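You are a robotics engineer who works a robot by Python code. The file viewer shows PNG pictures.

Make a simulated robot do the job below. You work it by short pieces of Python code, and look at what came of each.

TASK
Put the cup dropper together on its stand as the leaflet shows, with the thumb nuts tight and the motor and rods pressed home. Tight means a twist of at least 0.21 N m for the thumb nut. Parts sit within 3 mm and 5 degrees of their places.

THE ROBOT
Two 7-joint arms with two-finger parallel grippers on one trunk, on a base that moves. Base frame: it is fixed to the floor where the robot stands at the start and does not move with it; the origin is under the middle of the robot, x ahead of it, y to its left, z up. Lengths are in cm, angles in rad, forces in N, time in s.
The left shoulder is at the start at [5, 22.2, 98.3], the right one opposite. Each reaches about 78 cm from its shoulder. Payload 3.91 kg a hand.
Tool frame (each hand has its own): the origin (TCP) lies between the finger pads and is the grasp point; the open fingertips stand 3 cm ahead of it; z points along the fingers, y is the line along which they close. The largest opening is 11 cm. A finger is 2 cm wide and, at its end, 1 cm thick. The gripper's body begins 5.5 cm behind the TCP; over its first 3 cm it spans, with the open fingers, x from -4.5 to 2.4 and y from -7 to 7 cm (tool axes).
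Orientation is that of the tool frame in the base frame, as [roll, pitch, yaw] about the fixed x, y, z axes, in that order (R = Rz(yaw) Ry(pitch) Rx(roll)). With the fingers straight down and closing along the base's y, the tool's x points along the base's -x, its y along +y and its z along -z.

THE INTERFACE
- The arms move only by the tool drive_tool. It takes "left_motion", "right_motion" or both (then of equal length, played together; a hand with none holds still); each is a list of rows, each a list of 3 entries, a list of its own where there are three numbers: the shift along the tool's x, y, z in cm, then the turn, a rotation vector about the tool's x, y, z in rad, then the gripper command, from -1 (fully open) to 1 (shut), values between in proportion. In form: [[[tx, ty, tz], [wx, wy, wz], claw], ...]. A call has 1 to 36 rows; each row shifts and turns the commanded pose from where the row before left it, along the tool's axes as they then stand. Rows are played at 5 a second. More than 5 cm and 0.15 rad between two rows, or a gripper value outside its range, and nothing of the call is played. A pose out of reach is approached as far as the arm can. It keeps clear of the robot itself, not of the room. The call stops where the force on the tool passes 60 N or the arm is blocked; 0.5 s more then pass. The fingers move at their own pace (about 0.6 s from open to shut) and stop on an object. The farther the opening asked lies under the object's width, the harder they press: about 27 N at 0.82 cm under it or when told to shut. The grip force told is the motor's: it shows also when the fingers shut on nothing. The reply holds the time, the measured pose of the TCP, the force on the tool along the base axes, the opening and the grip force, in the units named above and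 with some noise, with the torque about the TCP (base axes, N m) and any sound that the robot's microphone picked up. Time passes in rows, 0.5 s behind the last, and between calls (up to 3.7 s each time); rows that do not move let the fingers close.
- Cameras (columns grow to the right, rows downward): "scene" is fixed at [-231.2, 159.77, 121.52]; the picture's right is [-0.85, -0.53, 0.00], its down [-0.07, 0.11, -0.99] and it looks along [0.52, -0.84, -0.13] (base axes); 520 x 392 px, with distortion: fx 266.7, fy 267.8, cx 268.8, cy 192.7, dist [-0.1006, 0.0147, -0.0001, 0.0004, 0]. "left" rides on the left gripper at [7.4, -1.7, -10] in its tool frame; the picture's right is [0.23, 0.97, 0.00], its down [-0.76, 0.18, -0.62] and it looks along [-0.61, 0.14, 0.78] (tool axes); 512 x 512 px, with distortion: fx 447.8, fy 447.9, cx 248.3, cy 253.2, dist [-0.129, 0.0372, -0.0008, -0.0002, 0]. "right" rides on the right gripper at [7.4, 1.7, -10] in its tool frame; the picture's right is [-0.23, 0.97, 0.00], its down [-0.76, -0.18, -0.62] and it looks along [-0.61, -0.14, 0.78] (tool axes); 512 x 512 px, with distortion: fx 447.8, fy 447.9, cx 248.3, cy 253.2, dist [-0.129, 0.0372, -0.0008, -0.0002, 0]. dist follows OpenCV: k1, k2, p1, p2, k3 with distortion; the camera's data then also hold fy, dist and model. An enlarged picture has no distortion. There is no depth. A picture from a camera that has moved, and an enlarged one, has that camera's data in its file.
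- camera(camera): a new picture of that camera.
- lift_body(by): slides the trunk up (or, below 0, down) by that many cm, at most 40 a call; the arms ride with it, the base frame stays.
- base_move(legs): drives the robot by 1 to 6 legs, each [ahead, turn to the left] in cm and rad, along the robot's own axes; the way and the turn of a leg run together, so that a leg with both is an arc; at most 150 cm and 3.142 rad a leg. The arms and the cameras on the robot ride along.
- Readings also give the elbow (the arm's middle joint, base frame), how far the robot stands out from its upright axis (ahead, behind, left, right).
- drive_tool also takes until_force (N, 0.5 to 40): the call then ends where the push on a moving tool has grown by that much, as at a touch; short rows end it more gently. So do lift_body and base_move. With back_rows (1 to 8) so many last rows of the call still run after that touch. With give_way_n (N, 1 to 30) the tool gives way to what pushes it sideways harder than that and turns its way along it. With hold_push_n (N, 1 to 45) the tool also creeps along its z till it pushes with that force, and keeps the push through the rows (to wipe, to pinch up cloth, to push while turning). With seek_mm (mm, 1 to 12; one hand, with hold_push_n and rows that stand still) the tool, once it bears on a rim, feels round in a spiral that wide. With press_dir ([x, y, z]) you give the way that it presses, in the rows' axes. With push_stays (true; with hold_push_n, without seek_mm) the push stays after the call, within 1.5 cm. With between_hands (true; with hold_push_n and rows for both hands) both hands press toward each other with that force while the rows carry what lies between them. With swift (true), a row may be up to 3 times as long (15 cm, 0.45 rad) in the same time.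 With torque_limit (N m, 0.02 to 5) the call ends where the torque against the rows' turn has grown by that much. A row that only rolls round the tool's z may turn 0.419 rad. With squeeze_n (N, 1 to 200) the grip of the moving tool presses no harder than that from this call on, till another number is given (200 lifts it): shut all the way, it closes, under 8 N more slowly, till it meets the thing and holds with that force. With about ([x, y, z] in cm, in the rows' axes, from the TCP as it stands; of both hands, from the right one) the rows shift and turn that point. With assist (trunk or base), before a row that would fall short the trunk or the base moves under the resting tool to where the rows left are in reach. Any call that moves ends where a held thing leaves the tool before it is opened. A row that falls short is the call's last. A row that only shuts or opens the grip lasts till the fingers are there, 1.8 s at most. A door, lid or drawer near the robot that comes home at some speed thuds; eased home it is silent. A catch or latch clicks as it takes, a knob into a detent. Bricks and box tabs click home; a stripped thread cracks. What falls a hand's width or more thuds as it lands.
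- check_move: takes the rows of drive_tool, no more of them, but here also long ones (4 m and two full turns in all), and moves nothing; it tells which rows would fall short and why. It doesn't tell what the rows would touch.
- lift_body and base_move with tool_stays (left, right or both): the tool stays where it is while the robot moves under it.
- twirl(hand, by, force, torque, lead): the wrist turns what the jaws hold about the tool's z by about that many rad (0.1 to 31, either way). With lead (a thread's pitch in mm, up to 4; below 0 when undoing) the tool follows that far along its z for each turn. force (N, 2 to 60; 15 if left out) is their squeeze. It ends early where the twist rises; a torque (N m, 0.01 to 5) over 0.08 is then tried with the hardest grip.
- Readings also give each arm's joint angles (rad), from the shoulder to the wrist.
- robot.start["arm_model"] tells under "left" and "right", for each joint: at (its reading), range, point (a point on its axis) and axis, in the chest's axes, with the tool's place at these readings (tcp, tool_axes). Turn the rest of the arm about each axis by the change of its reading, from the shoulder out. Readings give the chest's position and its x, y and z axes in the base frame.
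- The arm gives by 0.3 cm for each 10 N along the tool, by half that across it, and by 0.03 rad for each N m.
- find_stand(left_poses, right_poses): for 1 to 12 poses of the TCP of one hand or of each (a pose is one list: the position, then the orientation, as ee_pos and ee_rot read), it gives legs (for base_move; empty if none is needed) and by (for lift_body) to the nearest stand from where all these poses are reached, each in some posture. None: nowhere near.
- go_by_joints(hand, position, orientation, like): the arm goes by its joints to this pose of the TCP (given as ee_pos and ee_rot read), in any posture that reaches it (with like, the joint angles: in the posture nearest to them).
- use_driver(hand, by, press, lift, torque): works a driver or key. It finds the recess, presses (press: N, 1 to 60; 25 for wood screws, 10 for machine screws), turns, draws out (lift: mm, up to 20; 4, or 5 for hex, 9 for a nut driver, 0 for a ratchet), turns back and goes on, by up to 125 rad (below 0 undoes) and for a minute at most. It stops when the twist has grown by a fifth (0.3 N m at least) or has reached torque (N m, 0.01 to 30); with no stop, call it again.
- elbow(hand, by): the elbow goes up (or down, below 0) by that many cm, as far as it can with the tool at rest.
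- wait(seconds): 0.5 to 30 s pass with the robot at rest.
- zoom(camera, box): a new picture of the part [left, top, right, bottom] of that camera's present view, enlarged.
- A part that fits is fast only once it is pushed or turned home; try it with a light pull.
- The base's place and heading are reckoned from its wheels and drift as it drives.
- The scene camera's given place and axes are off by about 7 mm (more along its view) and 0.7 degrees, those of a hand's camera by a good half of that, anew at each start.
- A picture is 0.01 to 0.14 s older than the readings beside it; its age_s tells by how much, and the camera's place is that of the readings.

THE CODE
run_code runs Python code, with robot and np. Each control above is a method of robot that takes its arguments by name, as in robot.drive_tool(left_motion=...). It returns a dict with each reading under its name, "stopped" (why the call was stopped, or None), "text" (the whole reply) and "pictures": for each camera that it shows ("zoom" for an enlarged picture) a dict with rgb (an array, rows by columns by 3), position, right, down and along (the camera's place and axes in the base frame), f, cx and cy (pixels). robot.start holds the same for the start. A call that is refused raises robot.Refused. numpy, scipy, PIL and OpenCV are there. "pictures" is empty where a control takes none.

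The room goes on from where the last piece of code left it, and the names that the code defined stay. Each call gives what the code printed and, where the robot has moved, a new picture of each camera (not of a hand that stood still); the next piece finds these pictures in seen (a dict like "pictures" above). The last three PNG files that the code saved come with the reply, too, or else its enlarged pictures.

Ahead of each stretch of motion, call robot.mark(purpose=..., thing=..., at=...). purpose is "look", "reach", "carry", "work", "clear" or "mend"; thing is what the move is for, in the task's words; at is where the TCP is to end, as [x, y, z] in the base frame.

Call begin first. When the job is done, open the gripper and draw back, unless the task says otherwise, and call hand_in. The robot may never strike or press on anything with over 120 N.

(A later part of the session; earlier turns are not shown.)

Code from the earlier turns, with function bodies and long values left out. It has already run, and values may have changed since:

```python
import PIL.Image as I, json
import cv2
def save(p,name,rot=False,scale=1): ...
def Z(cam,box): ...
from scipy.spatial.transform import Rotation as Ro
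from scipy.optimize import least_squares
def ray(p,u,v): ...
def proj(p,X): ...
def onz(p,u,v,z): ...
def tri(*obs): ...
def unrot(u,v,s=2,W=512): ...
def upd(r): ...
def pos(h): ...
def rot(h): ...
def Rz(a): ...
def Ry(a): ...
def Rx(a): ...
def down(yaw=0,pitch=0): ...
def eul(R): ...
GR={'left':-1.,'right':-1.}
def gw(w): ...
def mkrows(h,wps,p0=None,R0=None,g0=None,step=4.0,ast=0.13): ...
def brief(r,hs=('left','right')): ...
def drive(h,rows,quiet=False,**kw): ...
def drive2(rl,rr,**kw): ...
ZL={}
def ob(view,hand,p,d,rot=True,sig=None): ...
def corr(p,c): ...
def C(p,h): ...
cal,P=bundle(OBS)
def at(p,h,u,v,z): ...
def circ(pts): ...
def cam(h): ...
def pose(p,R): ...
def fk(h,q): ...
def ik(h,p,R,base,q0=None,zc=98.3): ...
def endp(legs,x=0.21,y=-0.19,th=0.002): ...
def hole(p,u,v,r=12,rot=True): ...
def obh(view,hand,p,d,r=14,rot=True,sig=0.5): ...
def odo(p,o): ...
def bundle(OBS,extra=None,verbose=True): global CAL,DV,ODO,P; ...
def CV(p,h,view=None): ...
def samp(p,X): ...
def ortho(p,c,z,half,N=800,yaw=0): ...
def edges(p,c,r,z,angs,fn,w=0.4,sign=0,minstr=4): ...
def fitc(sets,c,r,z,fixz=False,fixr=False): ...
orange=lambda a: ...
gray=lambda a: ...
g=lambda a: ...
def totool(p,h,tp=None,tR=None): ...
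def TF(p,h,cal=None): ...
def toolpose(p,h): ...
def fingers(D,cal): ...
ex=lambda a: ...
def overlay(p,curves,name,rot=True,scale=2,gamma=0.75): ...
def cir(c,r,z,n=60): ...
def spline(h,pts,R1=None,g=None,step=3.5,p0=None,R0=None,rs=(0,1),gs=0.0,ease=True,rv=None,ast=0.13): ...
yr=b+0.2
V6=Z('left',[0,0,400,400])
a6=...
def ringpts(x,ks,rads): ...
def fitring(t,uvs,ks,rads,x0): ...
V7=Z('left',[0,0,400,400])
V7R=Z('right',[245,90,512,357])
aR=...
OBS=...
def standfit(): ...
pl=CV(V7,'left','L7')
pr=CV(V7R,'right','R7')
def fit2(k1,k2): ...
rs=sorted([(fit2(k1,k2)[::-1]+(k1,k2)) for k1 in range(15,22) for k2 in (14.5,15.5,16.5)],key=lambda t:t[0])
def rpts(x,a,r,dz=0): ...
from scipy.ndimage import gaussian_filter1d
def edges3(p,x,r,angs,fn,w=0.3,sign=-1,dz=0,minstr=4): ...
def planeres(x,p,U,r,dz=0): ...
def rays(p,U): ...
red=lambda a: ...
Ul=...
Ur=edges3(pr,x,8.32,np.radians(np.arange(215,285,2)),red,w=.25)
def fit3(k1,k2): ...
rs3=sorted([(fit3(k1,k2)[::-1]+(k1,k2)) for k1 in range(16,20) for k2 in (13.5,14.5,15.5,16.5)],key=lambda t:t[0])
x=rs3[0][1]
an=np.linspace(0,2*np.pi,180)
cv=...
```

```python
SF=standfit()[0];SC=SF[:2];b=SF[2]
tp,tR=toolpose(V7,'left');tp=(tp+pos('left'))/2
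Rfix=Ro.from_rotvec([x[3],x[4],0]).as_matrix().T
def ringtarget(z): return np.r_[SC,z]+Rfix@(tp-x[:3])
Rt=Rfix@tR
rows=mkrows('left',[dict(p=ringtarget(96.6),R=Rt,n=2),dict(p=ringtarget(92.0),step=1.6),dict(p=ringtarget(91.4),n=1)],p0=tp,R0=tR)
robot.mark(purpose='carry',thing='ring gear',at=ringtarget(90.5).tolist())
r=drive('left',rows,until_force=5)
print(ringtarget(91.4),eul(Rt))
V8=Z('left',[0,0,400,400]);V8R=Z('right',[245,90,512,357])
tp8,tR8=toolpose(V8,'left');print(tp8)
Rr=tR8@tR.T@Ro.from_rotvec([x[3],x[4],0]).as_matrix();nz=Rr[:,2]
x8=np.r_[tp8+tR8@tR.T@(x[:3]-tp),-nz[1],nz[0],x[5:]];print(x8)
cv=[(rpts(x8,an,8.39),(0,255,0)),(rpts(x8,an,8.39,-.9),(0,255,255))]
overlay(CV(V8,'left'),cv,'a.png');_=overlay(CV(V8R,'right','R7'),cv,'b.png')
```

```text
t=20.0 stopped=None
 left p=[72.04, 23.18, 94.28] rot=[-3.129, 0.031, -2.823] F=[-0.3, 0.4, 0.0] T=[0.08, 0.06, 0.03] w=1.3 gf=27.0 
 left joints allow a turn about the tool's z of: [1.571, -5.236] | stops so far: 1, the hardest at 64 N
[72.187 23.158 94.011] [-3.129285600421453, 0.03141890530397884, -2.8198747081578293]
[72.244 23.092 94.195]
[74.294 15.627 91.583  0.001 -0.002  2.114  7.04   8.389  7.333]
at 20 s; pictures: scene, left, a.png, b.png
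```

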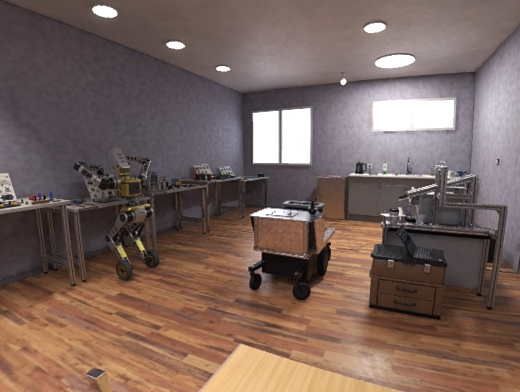

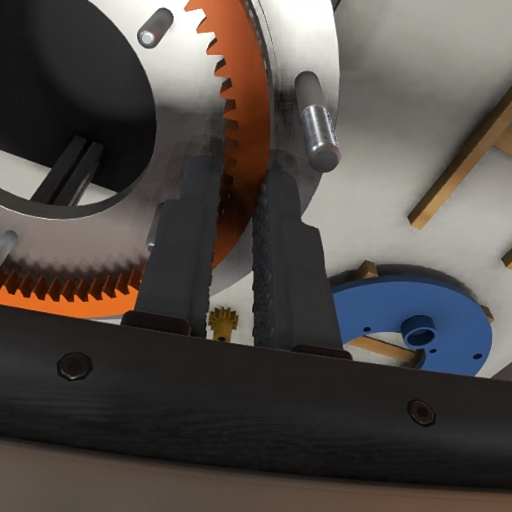

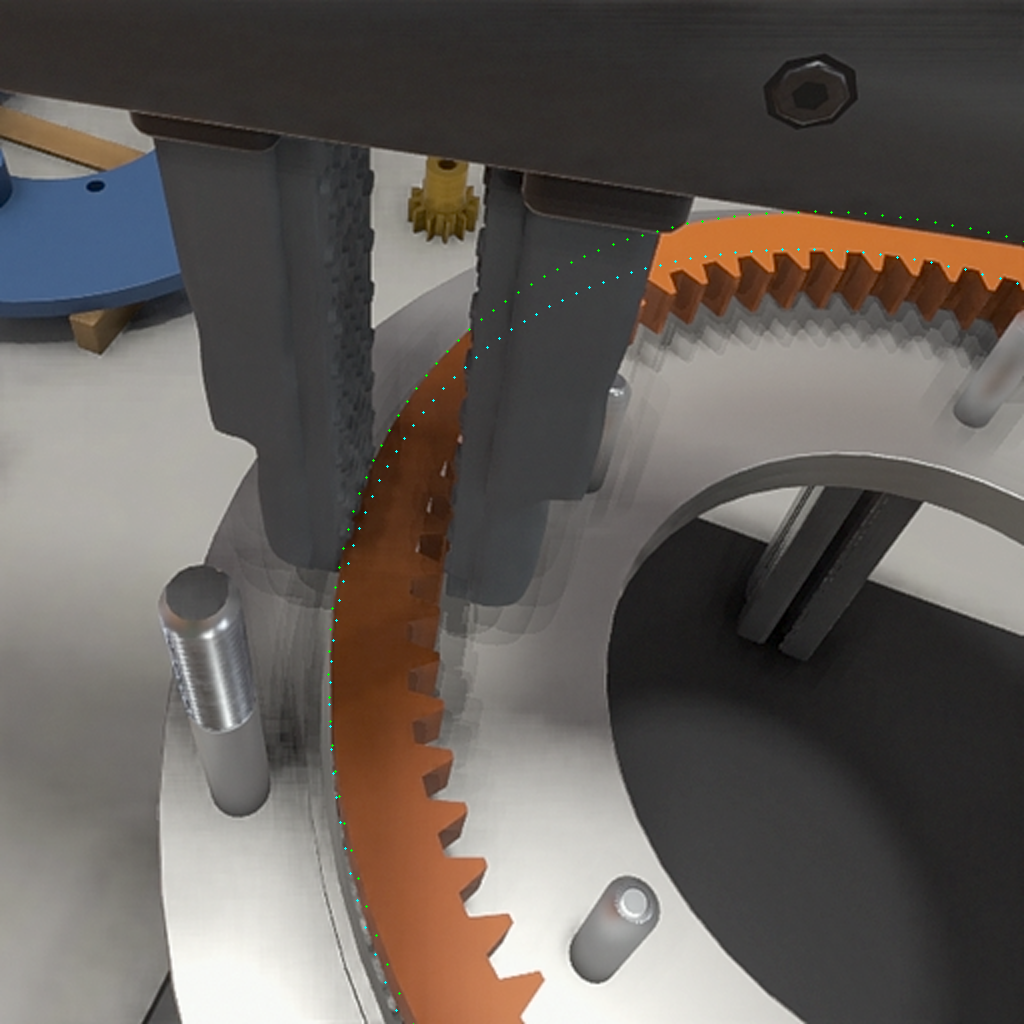

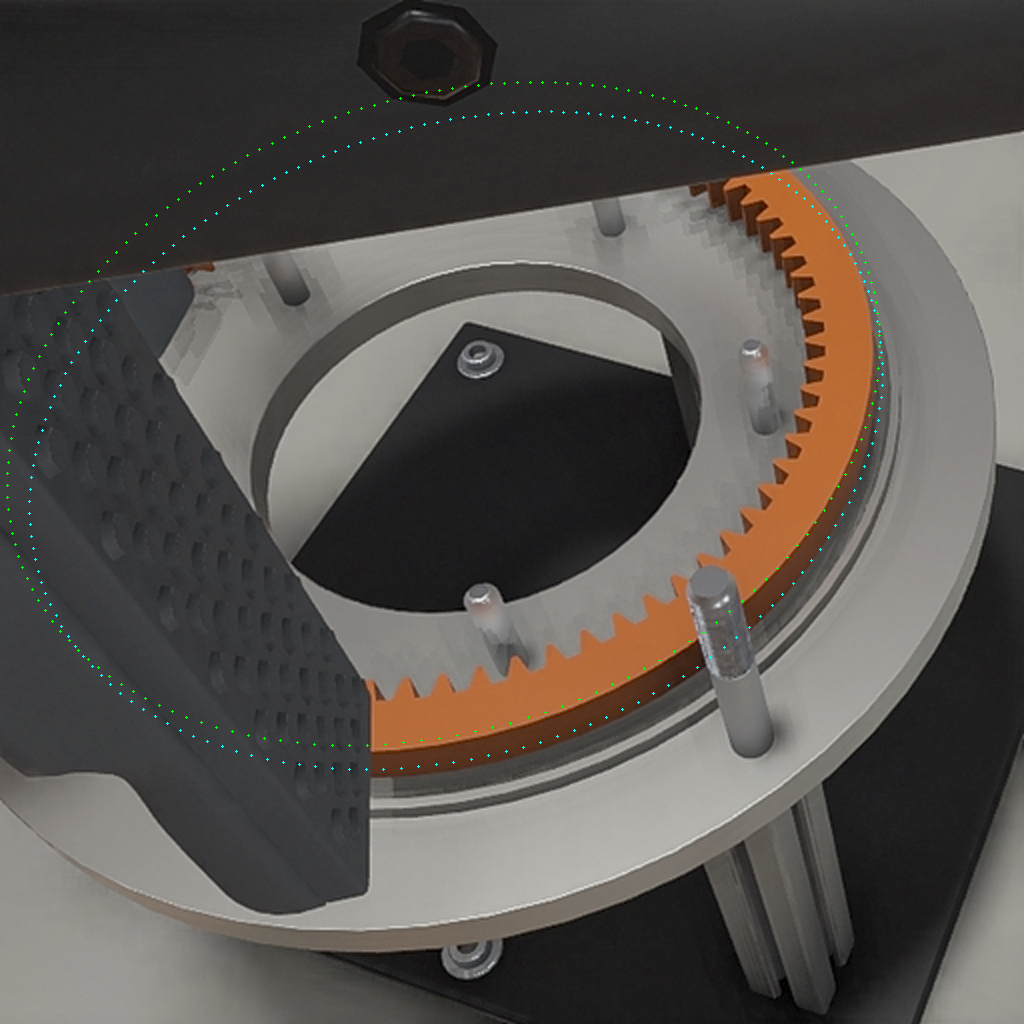

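```python
pr=CV(V8R,'right','R7')
Ur=np.vstack([edges3(pr,x8,8.39,np.radians(np.r_[np.arange(205,238,2),np.arange(256,285,2)]),red,w=.25),edges3(pr,x8,8.39,np.radians(np.arange(310,345,2)),orange,w=.3)])
s=least_squares(lambda d:planeres(x8+np.r_[d,np.zeros(7)],pr,Ur,8.39),[0,0],loss='soft_l1',f_scale=.02);print(s.x,x8[:2]+s.x,SC)
d=SC-(x8[:2]+s.x)
def rel(h,d,n=1,g=None,rv=(0,0,0)):
    R=rot(h);return [[(R.T@np.array(d,float)/n).tolist(),(R.T@np.array(rv,float)/n).tolist(),GR[h] if g is None else g] for i in range(n)]
rows=rel('left',[d[0]*.7,d[1]*.7,-0.4],1)+rel('left',[0,0,-1.1],6)
r=drive('left',rows,until_force=4)
V9=Z('left',[0,0,400,400]);V9R=Z('right',[245,90,512,357]);print(toolpose(V9,'left')[0])
xs=np.r_[SC,90.45,0,0]
cv=[(rpts(xs,an,8.39),(0,255,0))]
overlay(CV(V9,'left'),cv,'a.png');_=overlay(CV(V9R,'right','R7'),cv,'b.png')
```

```text
[-0.217  0.047] [74.077 15.674] [74.243 15.695]
t=22.0 stopped=stopped in row 7 (left hand): the force on the tool changed by as much as was asked; the commanded pose now lies on the row's line, as far along as the tool got
 left p=[72.27, 23.09, 93.11] rot=[-3.124, 0.033, -2.825] F=[0.0, -0.8, 1.3] T=[0.06, -0.02, -0.02] w=1.3 gf=26.8 
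 left joints allow a turn about the tool's z of: [1.571, -5.236] | stops so far: 1, the hardest at 64 N | stopped in row 7 (left hand): the force on the tool changed by as much as was asked; the commanded pose now lies on the row's line, as far along as the tool got
[72.272 23.231 93.282]
at 22 s; pictures: scene, left, a.png, b.png
```

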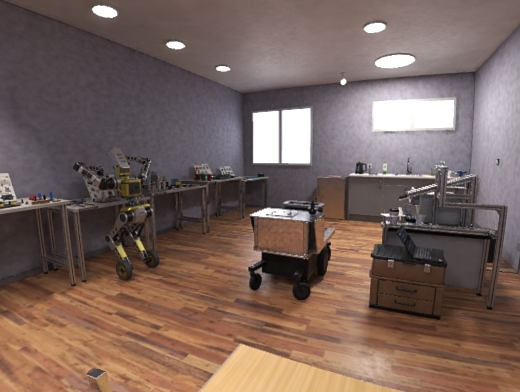

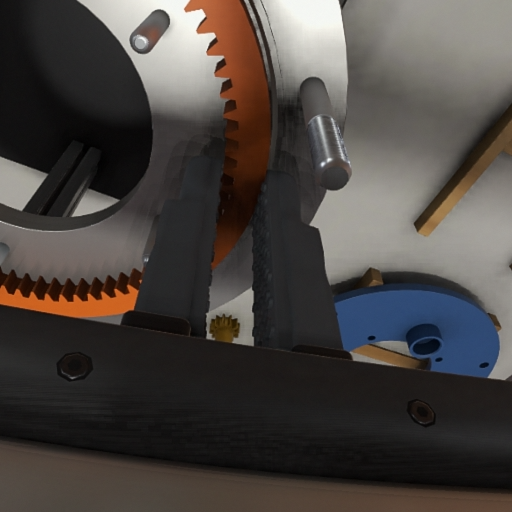

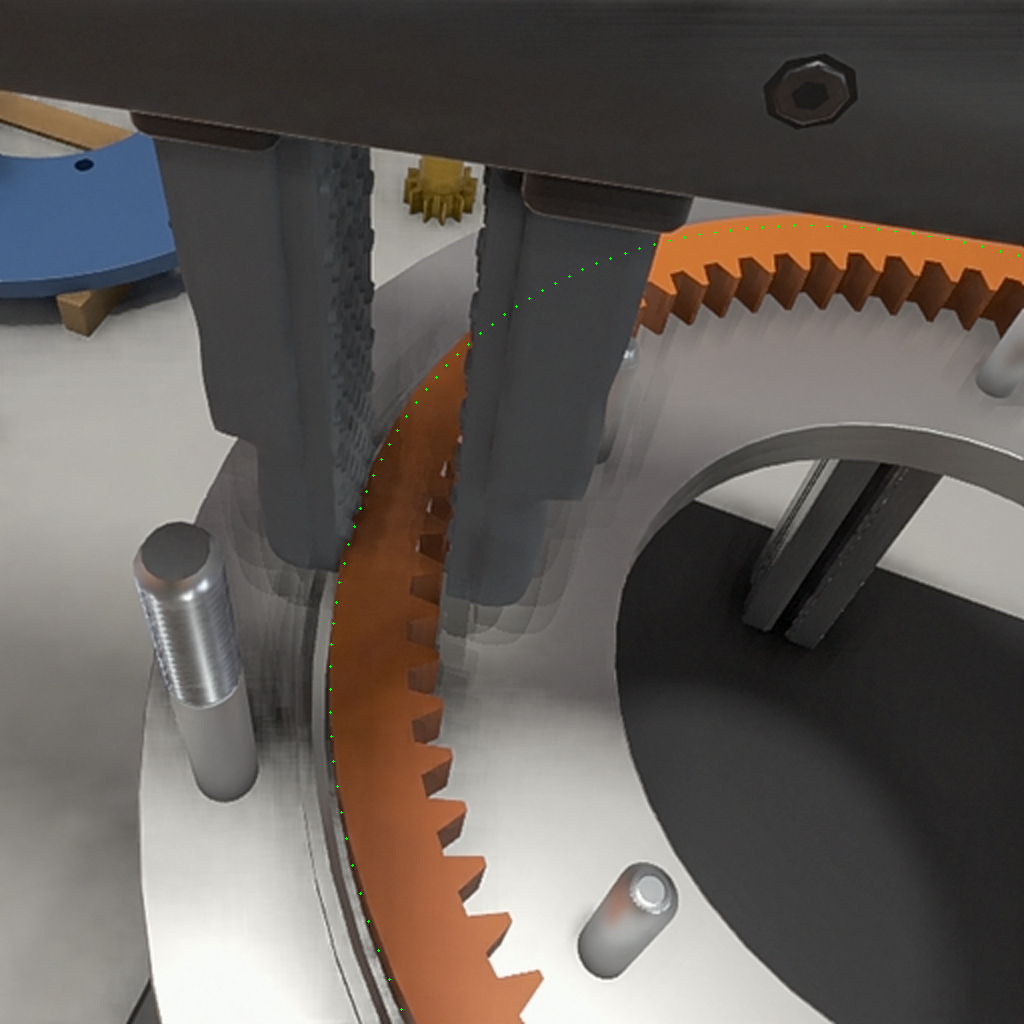

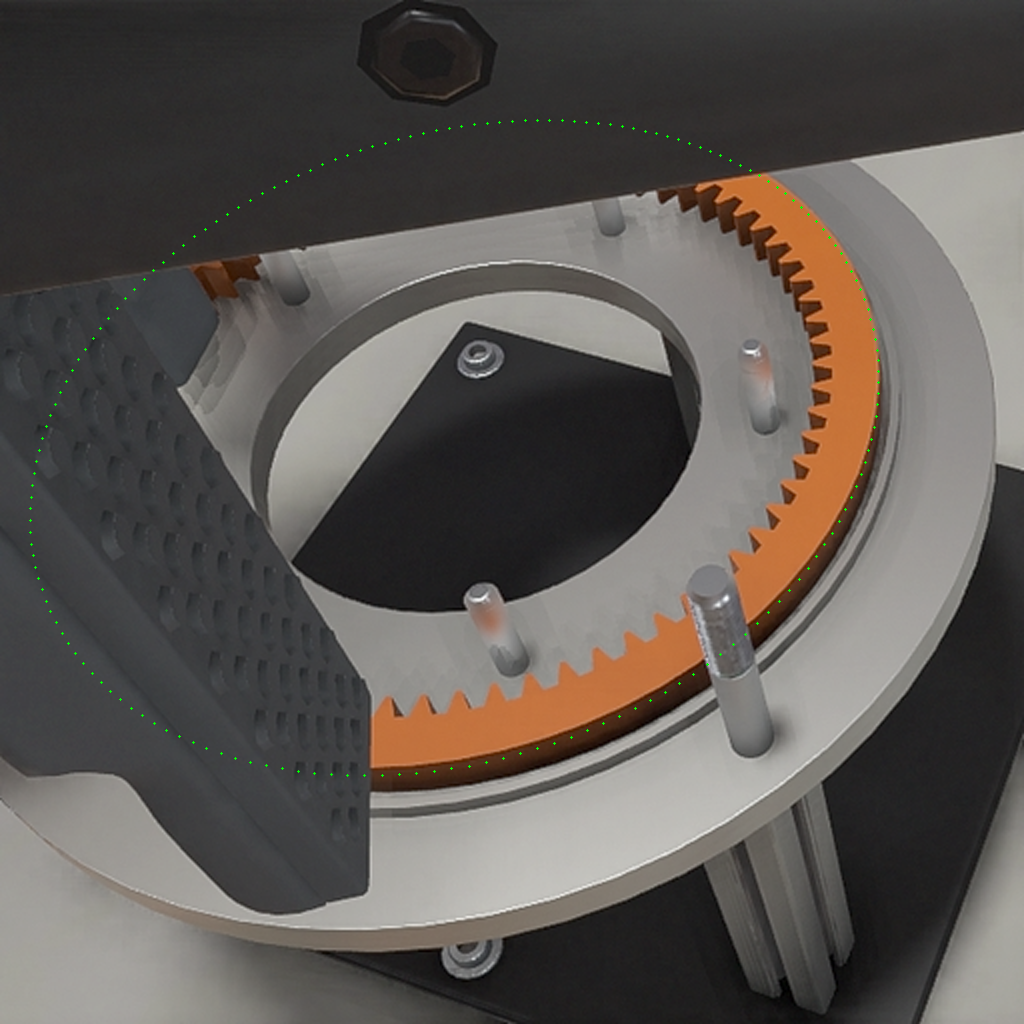

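```python
p=pos('left')
rows=rel('left',[0,0,0],1,g=gw(2.3))+rel('left',[0,0,0],1,g=gw(2.3))
GR['left']=gw(2.3)
rows+=spline('left',[p+[0,0,3],p+[0.5,1.5,7.5],[78,33,102.5],[84,39,101]],down(b-0.2),rs=(0.25,1),step=3.2,g=gw(5.5),gs=0.45)
robot.mark(purpose='clear',thing='ring gear',at=[84,39,101])
r=drive('left',rows)
V10R=Z('right',[245,90,512,357]);V10=Z('left',[0,0,330,330]);save(V10,'b.png',True,2)
xs=np.r_[SC,90.42,0,0]
_=overlay(CV(V10R,'right','R7'),[(rpts(xs,an,8.39),(0,255,0))],'a.png')
```

```text
t=25.1 stopped=None
 left p=[84.0, 39.14, 100.92] rot=[3.136, -0.001, 3.062] F=[-0.2, 0.1, 0.4] T=[0.02, -0.02, 0.05] w=5.51 gf=0.0 
 left joints allow a turn about the tool's z of: [0.349, -5.934] | stops so far: 1, the hardest at 64 N
at 25 s; pictures: scene, left, b.png, a.png
```

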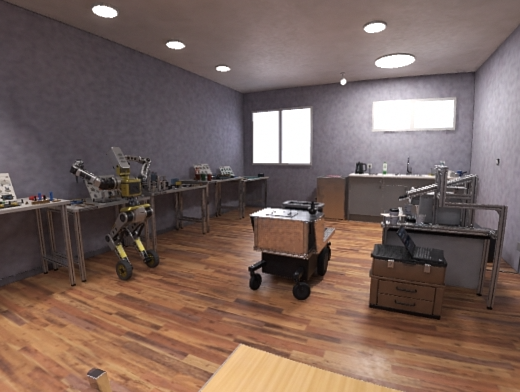

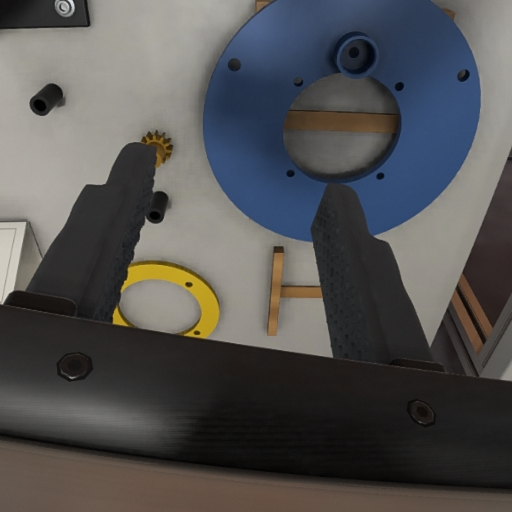

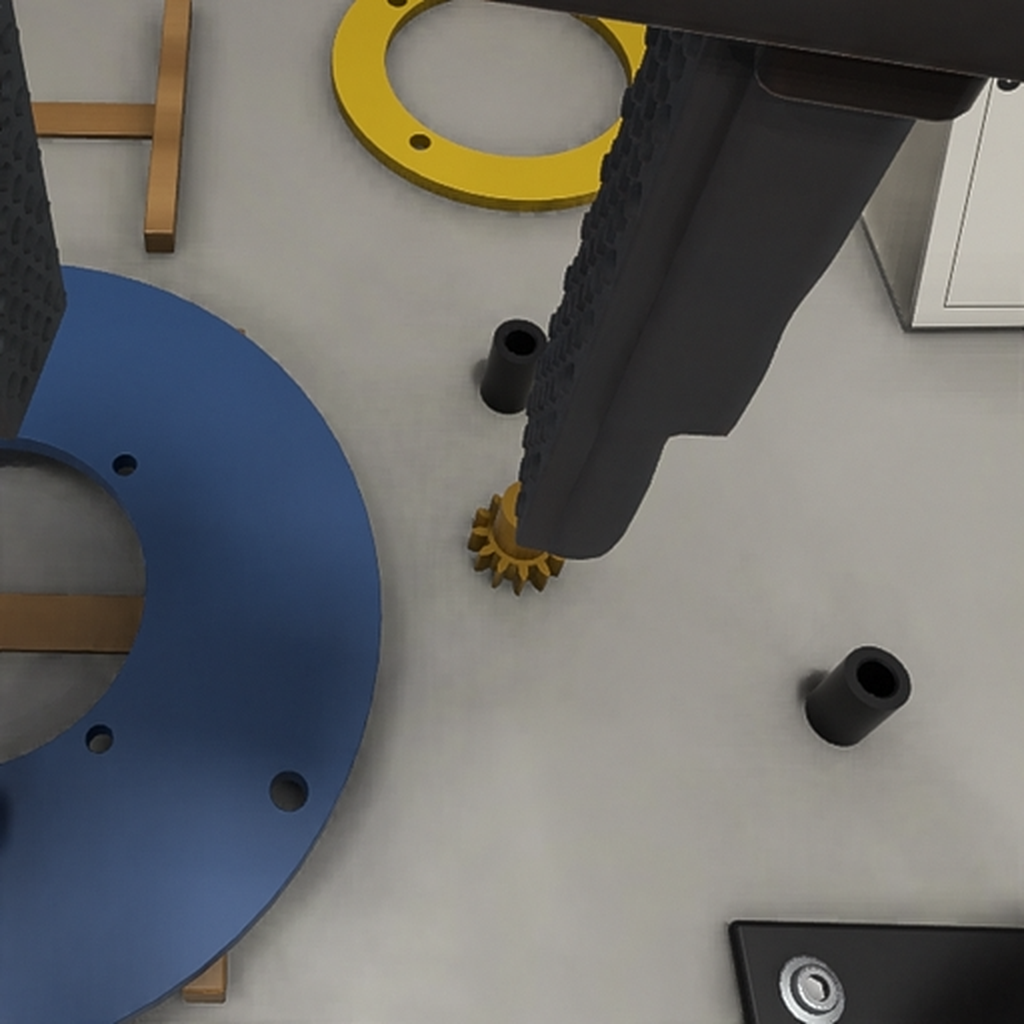

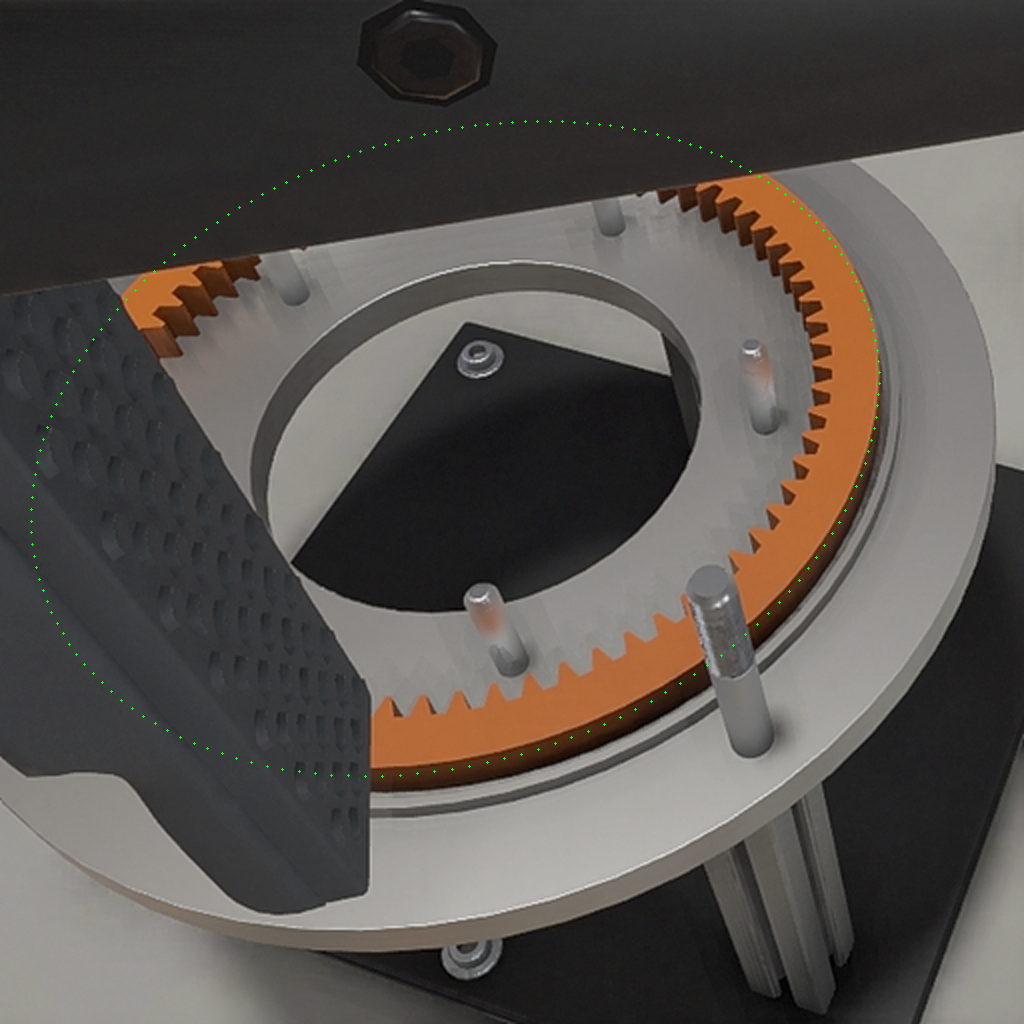

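```python
za=Z('right',[320,100,410,190]); zb=Z('right',[265,150,355,240])
I.fromarray(np.hstack([za['rgb'][::-1,::-1],zb['rgb'][::-1,::-1]])).resize((1536,768),I.LANCZOS).save('a.png')
z=Z('scene',[92,178,122,200]);save(z,'b.png',False,2)
pr=CV(V10R,'right','R7')
Ur=np.vstack([edges3(pr,xs,8.39,np.radians(np.r_[np.arange(205,238,2),np.arange(256,285,2)]),red,w=.35),edges3(pr,xs,8.39,np.radians(np.arange(310,345,2)),orange,w=.3),edges3(pr,xs,8.39,np.radians(np.arange(94,100,1)),orange,w=.3)])
print(planeres(xs,pr,Ur,8.39).round(2))
print(fitc([(pr,Ur)],SC,8.39,90.45,fixr=True))
```

```text
[-0.32 -0.16 -0.17 -0.17 -0.17 -0.16 -0.17 -0.17 -0.17 -0.18 -0.17 -0.18 -0.18 -0.17 -0.17 -0.17 -0.17 -0.13 -0.13 -0.13 -0.11 -0.11 -0.11 -0.11
 -0.1  -0.1  -0.1  -0.08 -0.09 -0.07 -0.05 -0.06  0.04  0.04  0.05  0.05  0.06  0.07  0.09  0.08  0.09  0.1   0.11  0.13  0.11  0.12  0.11  0.16
  0.14  0.14  0.19  0.17  0.17  0.04 -0.12 -0.27]
(array([74.327, 15.74 ,  8.39 , 90.553]), np.float64(0.003), 56)
at 25 s; pictures: a.png, b.png
```

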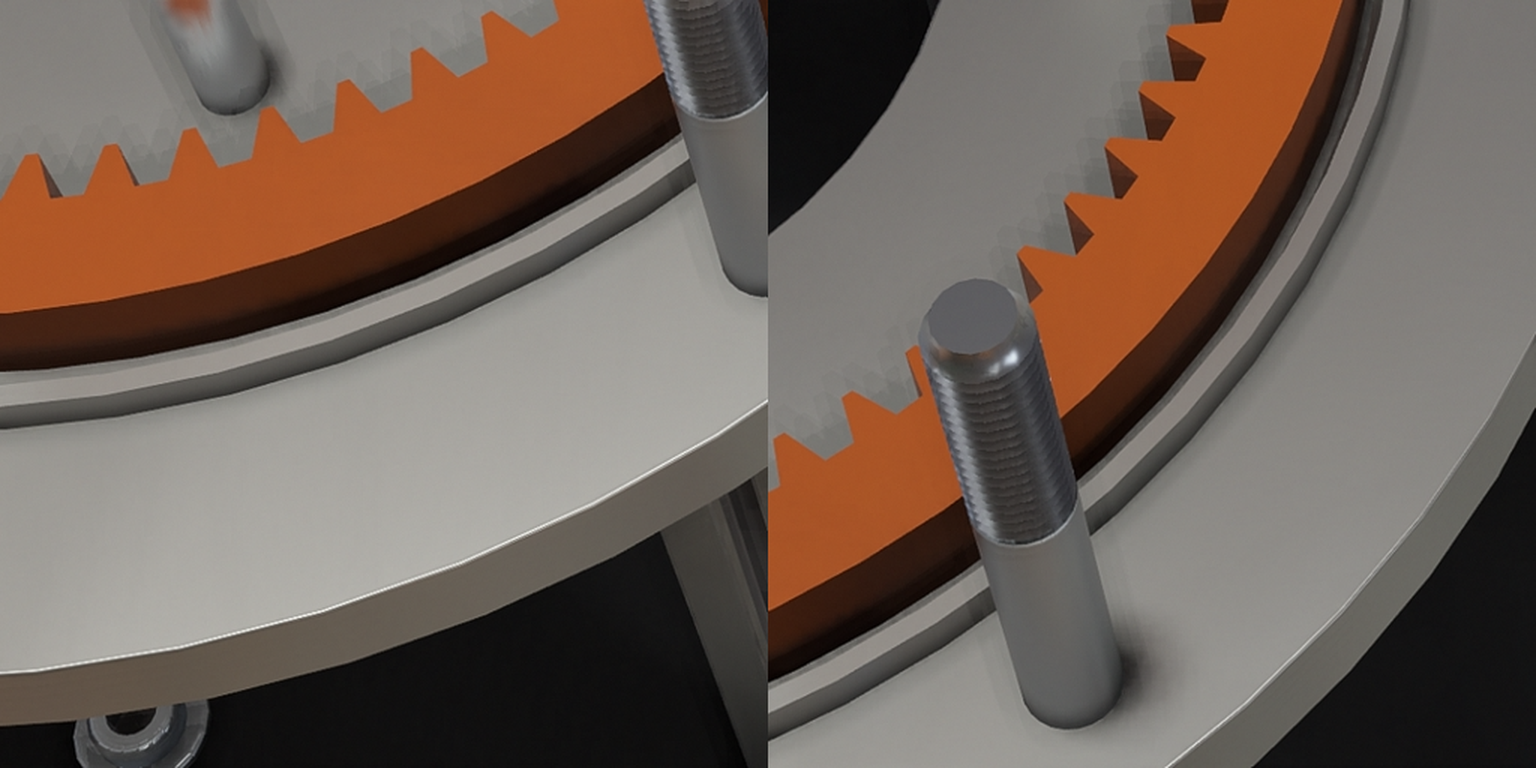

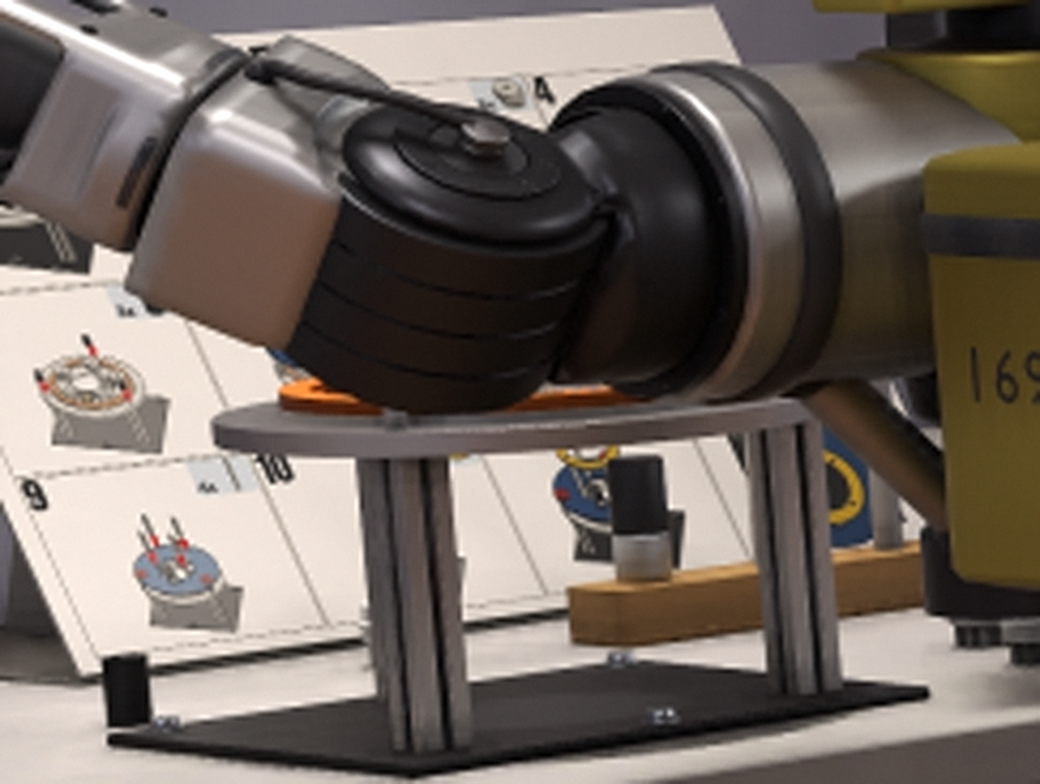

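```python
# ring tooth phase from the right camera
def ringphase(p,c,z,a0,a1):
    a=np.radians(np.arange(a0,a1,0.1));X=np.stack([c[0]+7.2*np.cos(a),c[1]+7.2*np.sin(a),0*a+z],-1)[None]
    s=samp(p,X)[0];g=np.clip((s[:,0]-s[:,2]),0,None);ok=~np.isnan(g);g=g[ok]-g[ok].mean();F=(g*np.exp(1j*72*a[ok])).sum()
    return np.angle(F)/72,abs(F)/ok.sum()
RC=np.array([74.33,15.74])
for a0,a1 in((205,235),(262,292),(290,320),(315,340)): print(np.degrees(ringphase(pr,RC,90.55,a0,a1)[0]),ringphase(pr,RC,90.55,a0,a1)[1])
V10b=Z('left',[195,0,495,300]);V10s=Z('left',[0,50,200,250])
gB=P['gB'];hv=np.r_[gB[:2],84.0]
rows=spline('right',[[70,-4.5,99],[73.3,-4.8,90],hv],down(b),rs=(0,0.55),g=gw(5.6))
print(robot.check_move(right_motion=rows)['text'])
robot.mark(purpose='reach',thing='white gear',at=[float(gB[0]),float(gB[1]),80.6])
r=drive('right',rows)
def ZA(h,X,half,cal=True):
    """zoom round the world point X, half-size in cm"""
    p=C(cam(h),h);u,v=proj(p,X)[0];d=(np.array(X)-p['position'])@p['along'];s=max(43,half*p['f']/d)
    u=np.clip(u,s,512-s);v=np.clip(v,s,512-s)
    return Z(h,[u-s,v-s,u+s,v+s])
G1=ZA('right',gB-[0,0,1],3.0)
_=overlay(C(G1,'right'),[(cir(gB,1.6,gB[2]),(0,255,0)),(cir(gB,.35,gB[2],20),(255,0,0))],'a.png',gamma=1)
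```

```text
0.7690897517427545 31.922960356011416
0.6315419685081632 28.750248546083217
0.7953937608287028 24.647284365981953
0.7799814792248211 25.58522077653286
every row is in reach
t=27.3 stopped=None
 right p=[73.7, -4.47, 84.09] rot=[-3.14, -0.001, -3.021] F=[-0.4, -0.2, 0.1] T=[0.01, 0.01, 0.01] w=5.59 gf=0.1 
 right joints allow a turn about the tool's z of: [5.061, -1.047] | stops so far: 1, the hardest at 64 N
at 27 s; pictures: scene, right, a.png
```

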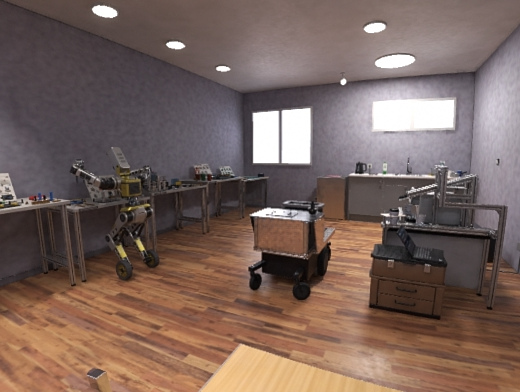

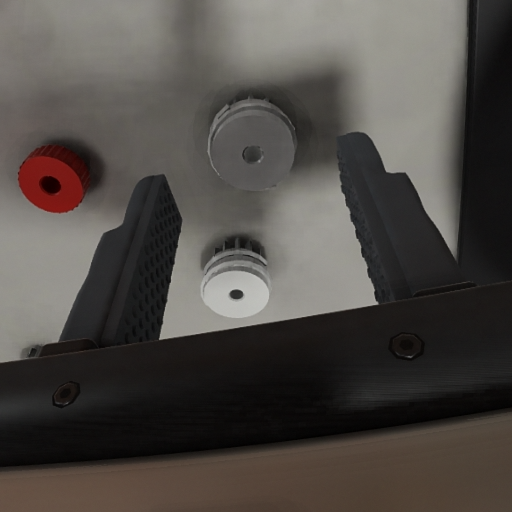

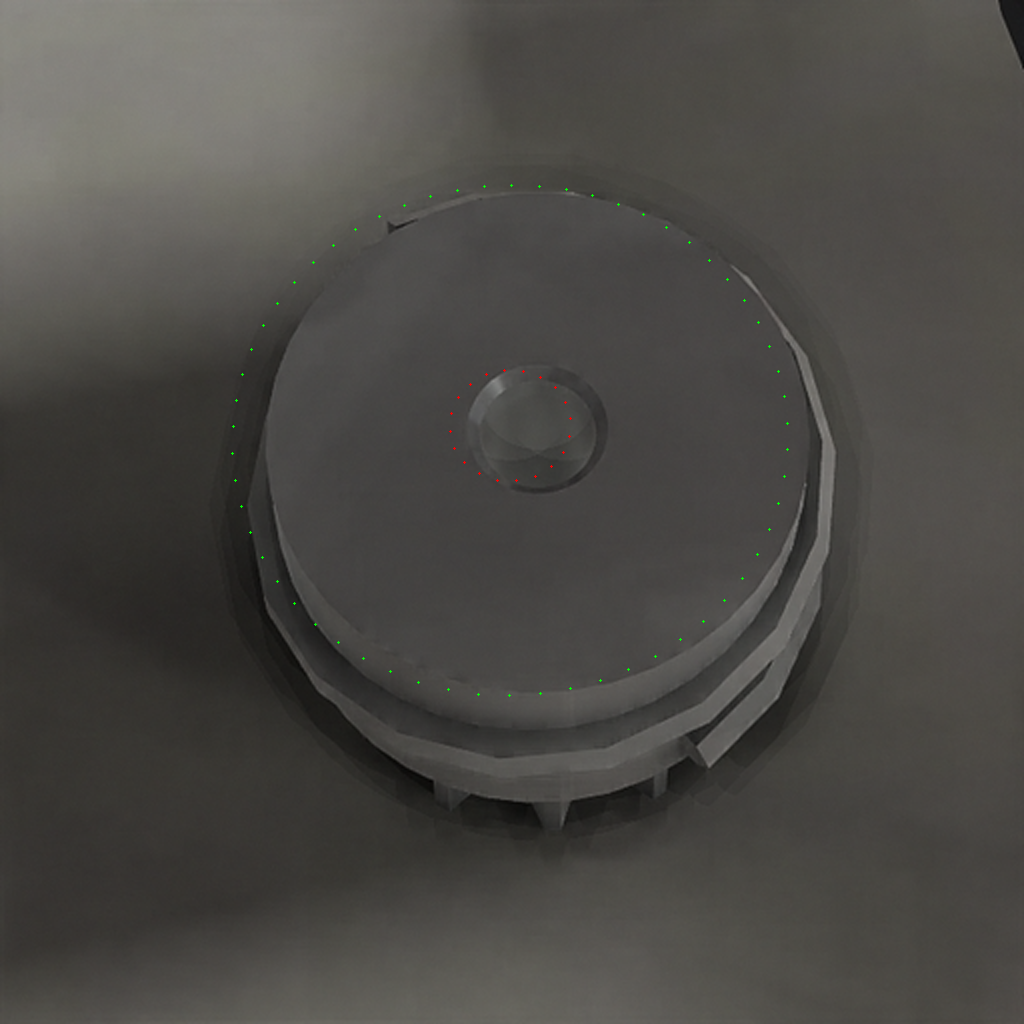

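```python
import inspect
SIGP=0.07
G1a=ZA('right',P['gA']-[0,0,1],3.0);G1n=ZA('right',P['n1'],2.5)
def boost(p,lo=1,hi=99.5):
    a=np.asarray(p['rgb']).astype(float);l,h_=np.percentile(a,[lo,hi]);q=dict(p);q['rgb']=np.clip(255*np.clip((a-l)/(h_-l),0,1)**0.75,0,255).astype('uint8');return q
def circfit(p,c,r,z,fn=gray,sign=0,w=0.25,angs=None,minstr=0.6,fixz=True,fixr=False,it=3):
    angs=np.linspace(0,2*np.pi,72,endpoint=False) if angs is None else angs
    x=np.array([c[0],c[1],r,z],float)
    for i in range(it):
        U=edges(p,x,x[2],x[3],angs,fn,w/(1+i),sign,minstr)
        x,e,n=fitc([(p,U)],x,r if fixr else x[2],x[3],fixz=fixz,fixr=fixr)
    return x,e,n
pg=C(G1,'right');c0=onz(pg,*unrot(537,428),gB[2]);print(c0)
xg,e,n=circfit(pg,c0,1.57,gB[2],w=0.1);print(xg,e,n)
for uv in[(445,808),(554,829),(660,795)]:
    X=onz(pg,*unrot(*uv),76.32)-np.r_[xg[:2],0];print(np.degrees(np.arctan2(X[1],X[0]))%30,np.hypot(X[0],X[1]))
pa=C(G1a,'right');xa,e,n=circfit(pa,P['gA']+[0,-.15,0],0.36,gB[2],sign=1,w=0.25);print(xa,e,n)
pn=C(G1n,'right');xn,e,n=circfit(pn,P['n1']+[0,-.15,0],0.45,P['n1'][2],fn=red,sign=1,w=0.25);print(xn,e,n)
I.fromarray(np.hstack([overlay(boost(pa),[(cir(xa,xa[2],xa[3],20),(255,0,0)),(cir(xa,xg[2],xa[3]),(0,255,0))],None,scale=1,gamma=1),overlay(boost(pn),[(cir(xn,xn[2],xn[3],20),(0,255,0))],None,scale=1,gamma=1)])).save('a.png')
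print(toolpose(G1,'right')[0])
```

```text
[73.851 -4.685 78.905]
[73.856 -4.689  1.567 78.905] 0.006 72
29.17012587247038 1.4095713335877653
27.285235305988834 1.4159341153000993
25.45465785240208 1.4168089997185829
[81.008 -6.243  0.334 78.905] 0.0 72
[ 74.797 -13.661   0.473  77.697] 0.014 72
[73.702 -4.643 84.132]
at 27 s; pictures: a.png
```

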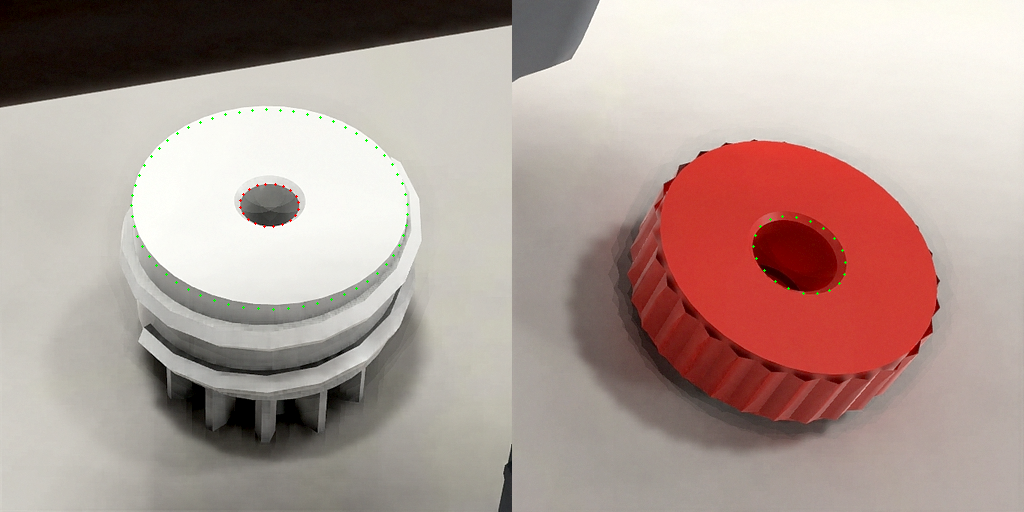

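```python
tp,tR=toolpose(G1,'right')
d=np.r_[xg[:2],80.6]-np.r_[tp[:2],(tp[2]+pos('right')[2])/2]
rows=rel('right',d*[1,1,0.5],1,g=gw(5.0))+rel('right',d*[0,0,0.35],1,g=gw(5.0))+rel('right',d*[0,0,0.15],1,g=gw(5.0))+rel('right',[0,0,0],1,g=1.0)
r=drive('right',rows,squeeze_n=18)
def ZT(h,Xt,half):
    p=TF(cam(h),h);u,v=proj(p,Xt)[0];d=(np.array(Xt)-p['position'])@p['along'];s=max(43,half*p['f']/d)
    u=np.clip(u,s,512-s);v=np.clip(v,s,512-s)
    return Z(h,[u-s,v-s,u+s,v+s])
H1=ZT('right',[0,0,2.6],3.0);t=TF(H1,'right')
xh,e,n=circfit(t,[0,0],1.567,1.7,w=0.25);print(xh,e,n)
print(circfit(t,xh,1.567,1.7,w=0.06,fixz=False,fixr=True))
_=overlay(boost(t),[(cir(xh,xh[2],xh[3]),(0,255,0))],'a.png',gamma=1)
```

```text
t=29.3 stopped=None
 right p=[73.94, -4.6, 80.59] rot=[-3.14, -0.001, -3.021] F=[-0.3, -0.6, -0.1] T=[-0.01, 0.0, 0.04] w=3.34 gf=15.3 
 right joints allow a turn about the tool's z of: [4.887, -1.047] | stops so far: 1, the hardest at 64 N
[0.139 0.028 1.548 1.7  ] 0.003 71
(array([0.044, 0.01 , 1.567, 1.856]), np.float64(0.002), 71)
at 29 s; pictures: scene, right, a.png
```

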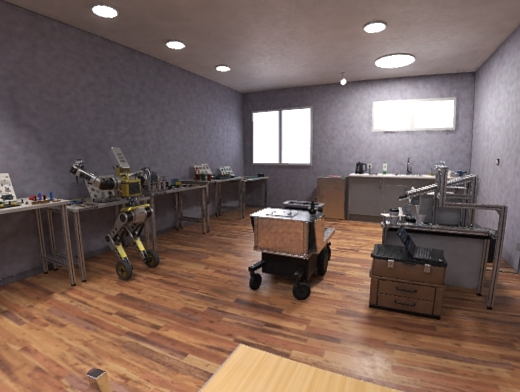

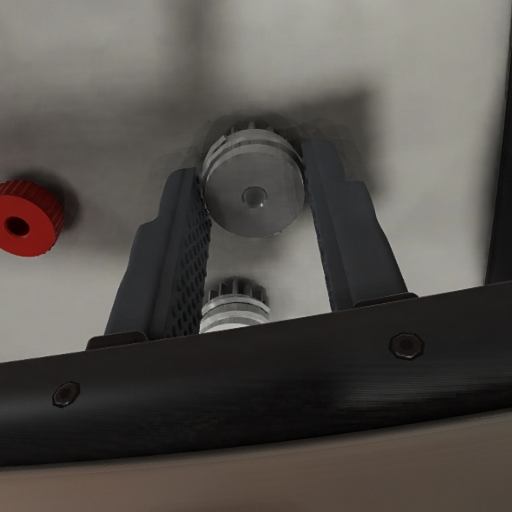

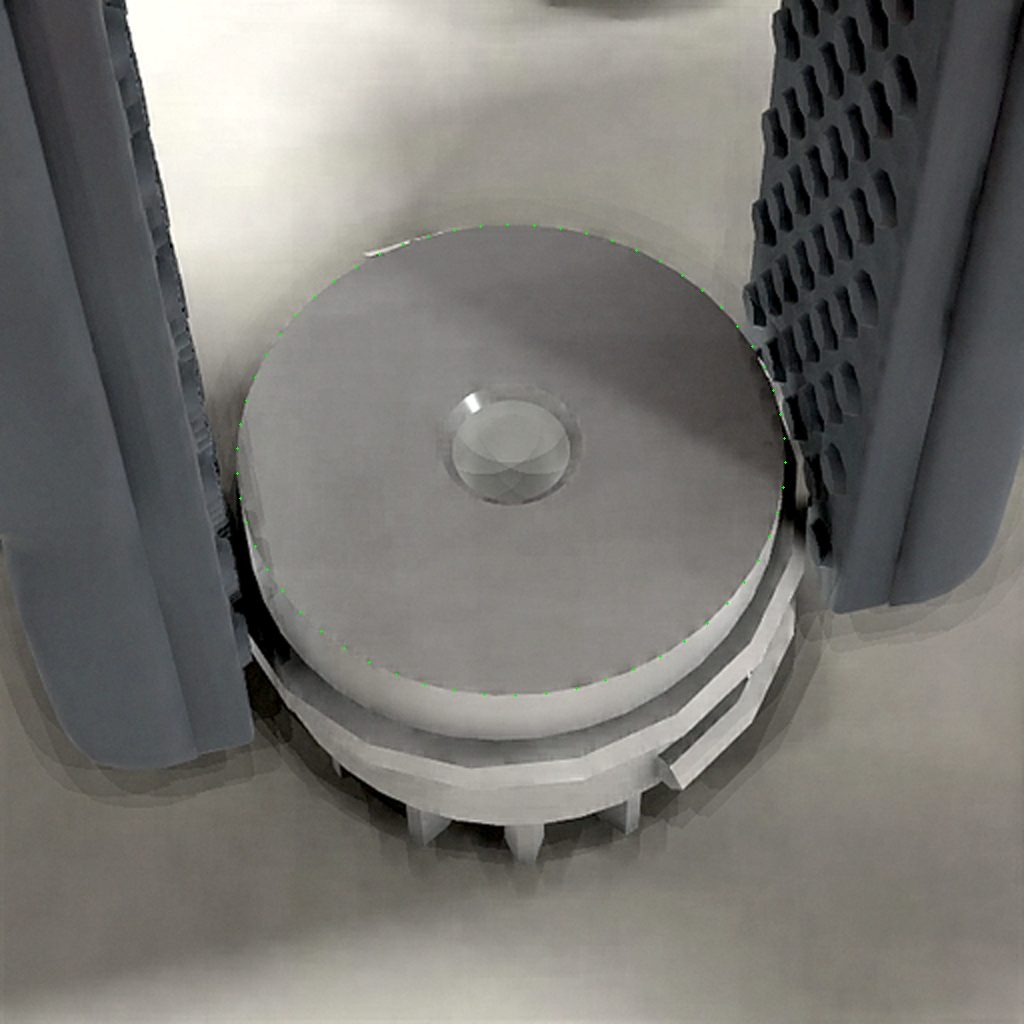

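```python
PIN={n:np.r_[SC,92.0]+5.98*ex(b+np.radians(a)) for n,a in dict(B=0,BL=72,FL=144,FR=216,BR=288).items()};PIN['S']=np.r_[SC,90.7]+5.98*ex(b+np.pi)
STUD={n:np.r_[SC,94.82]+9.67*ex(b+np.radians(a)) for n,a in dict(B=0,L=120,R=240).items()}
wrap=lambda a,m:(a+m/2)%m-m/2
def needphase(pin,RC,th):
    al=np.degrees(np.arctan2(pin[1]-RC[1],pin[0]-RC[0]));return (al+6*wrap(th+2.5-al,5))%30
def teethphase(t,c,zb,uvs):
    out=[]
    for uv in uvs:
        X=onz(t,*unrot(*uv),zb);out.append((np.degrees(np.arctan2(X[1]-c[1],X[0]-c[0])),np.hypot(X[0]-c[0],X[1]-c[1])))
    out=np.array(out);return np.degrees(np.angle(np.exp(1j*12*np.radians(out[:,0])).sum()))/12,out[:,1].round(2)
held=np.array([0.07,0.015,1.8])
pht,rr_=teethphase(t,held,4.4,[(422,845),(527,862),(627,832)]);print(pht,rr_)
# a tooth at tool angle pht points, in the world, along yaw+180-pht
TH=0.76
print('now',(np.degrees(b)+180-pht)%30,{n:round(needphase(PIN[n],RC,TH),1) for n in PIN})
def yawfor(pin,pht,y0): return y0+np.radians(wrap(needphase(pin,RC,TH)-(np.degrees(y0)+180-pht),30))
pin=PIN['BR'];yw=yawfor(pin,pht,b);Rt=down(yw);print(yw)
hv=pin+[0,0,0.8]-Rt@(held+[0,0,2.6]);print(hv)
p=pos('right')
rows=spline('right',[p+[0,0,3],[74.2,-4,94],[75.2,0.5,100.6],[76.3,7,101],hv+[0,0,2.2],hv],Rt,rs=(0.2,0.8),step=3.3)
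print(len(rows),robot.check_move(right_motion=rows)['text'])
robot.mark(purpose='carry',thing='white gear',at=(hv-[0,0,3.25]).tolist())
r=drive('right',rows)
W1=Z('right',[0,0,512,512])
def standcurves():
    cv=[(cir(SC,4.58,89.55,90),(0,255,0)),(cir(RC,8.39,90.55,144),(0,255,0)),(cir(SC,10.7,89.55,144),(0,255,0))]
    cv+=[(cir(q,.15,q[2],8),(255,0,0)) for q in PIN.values()]+[(cir(q,.28,q[2],12),(255,0,0)) for q in STUD.values()]
    a=np.radians(TH+5*np.arange(72));cv.append((np.stack([RC[0]+7.04*np.cos(a),RC[1]+7.04*np.sin(a),0*a+90.55],1),(255,255,255)))
    return cv
_=overlay(C(W1,'right'),standcurves(),'a.png');print(toolpose(W1,'right')[0])
```

```text
9.861429302129865 [1.43 1.42 1.42]
now 27.05359985995065 {'B': np.float64(16.6), 'BL': np.float64(11.3), 'FL': np.float64(11.1), 'FR': np.float64(16.2), 'BR': np.float64(19.7), 'S': np.float64(13.4)}
-0.008077555617994558
[76.832 10.256 97.2  ]
12 every row is in reach
t=32.1 stopped=None
 right p=[76.81, 10.23, 97.1] rot=[-3.142, 0.005, 3.138] F=[0.3, -0.1, 0.4] T=[0.0, 0.02, 0.01] w=3.34 gf=15.0 
 right joints allow a turn about the tool's z of: [5.236, -1.396] | stops so far: 1, the hardest at 64 N
[76.81  10.279 97.272]
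at 32 s; pictures: scene, right, a.png
```

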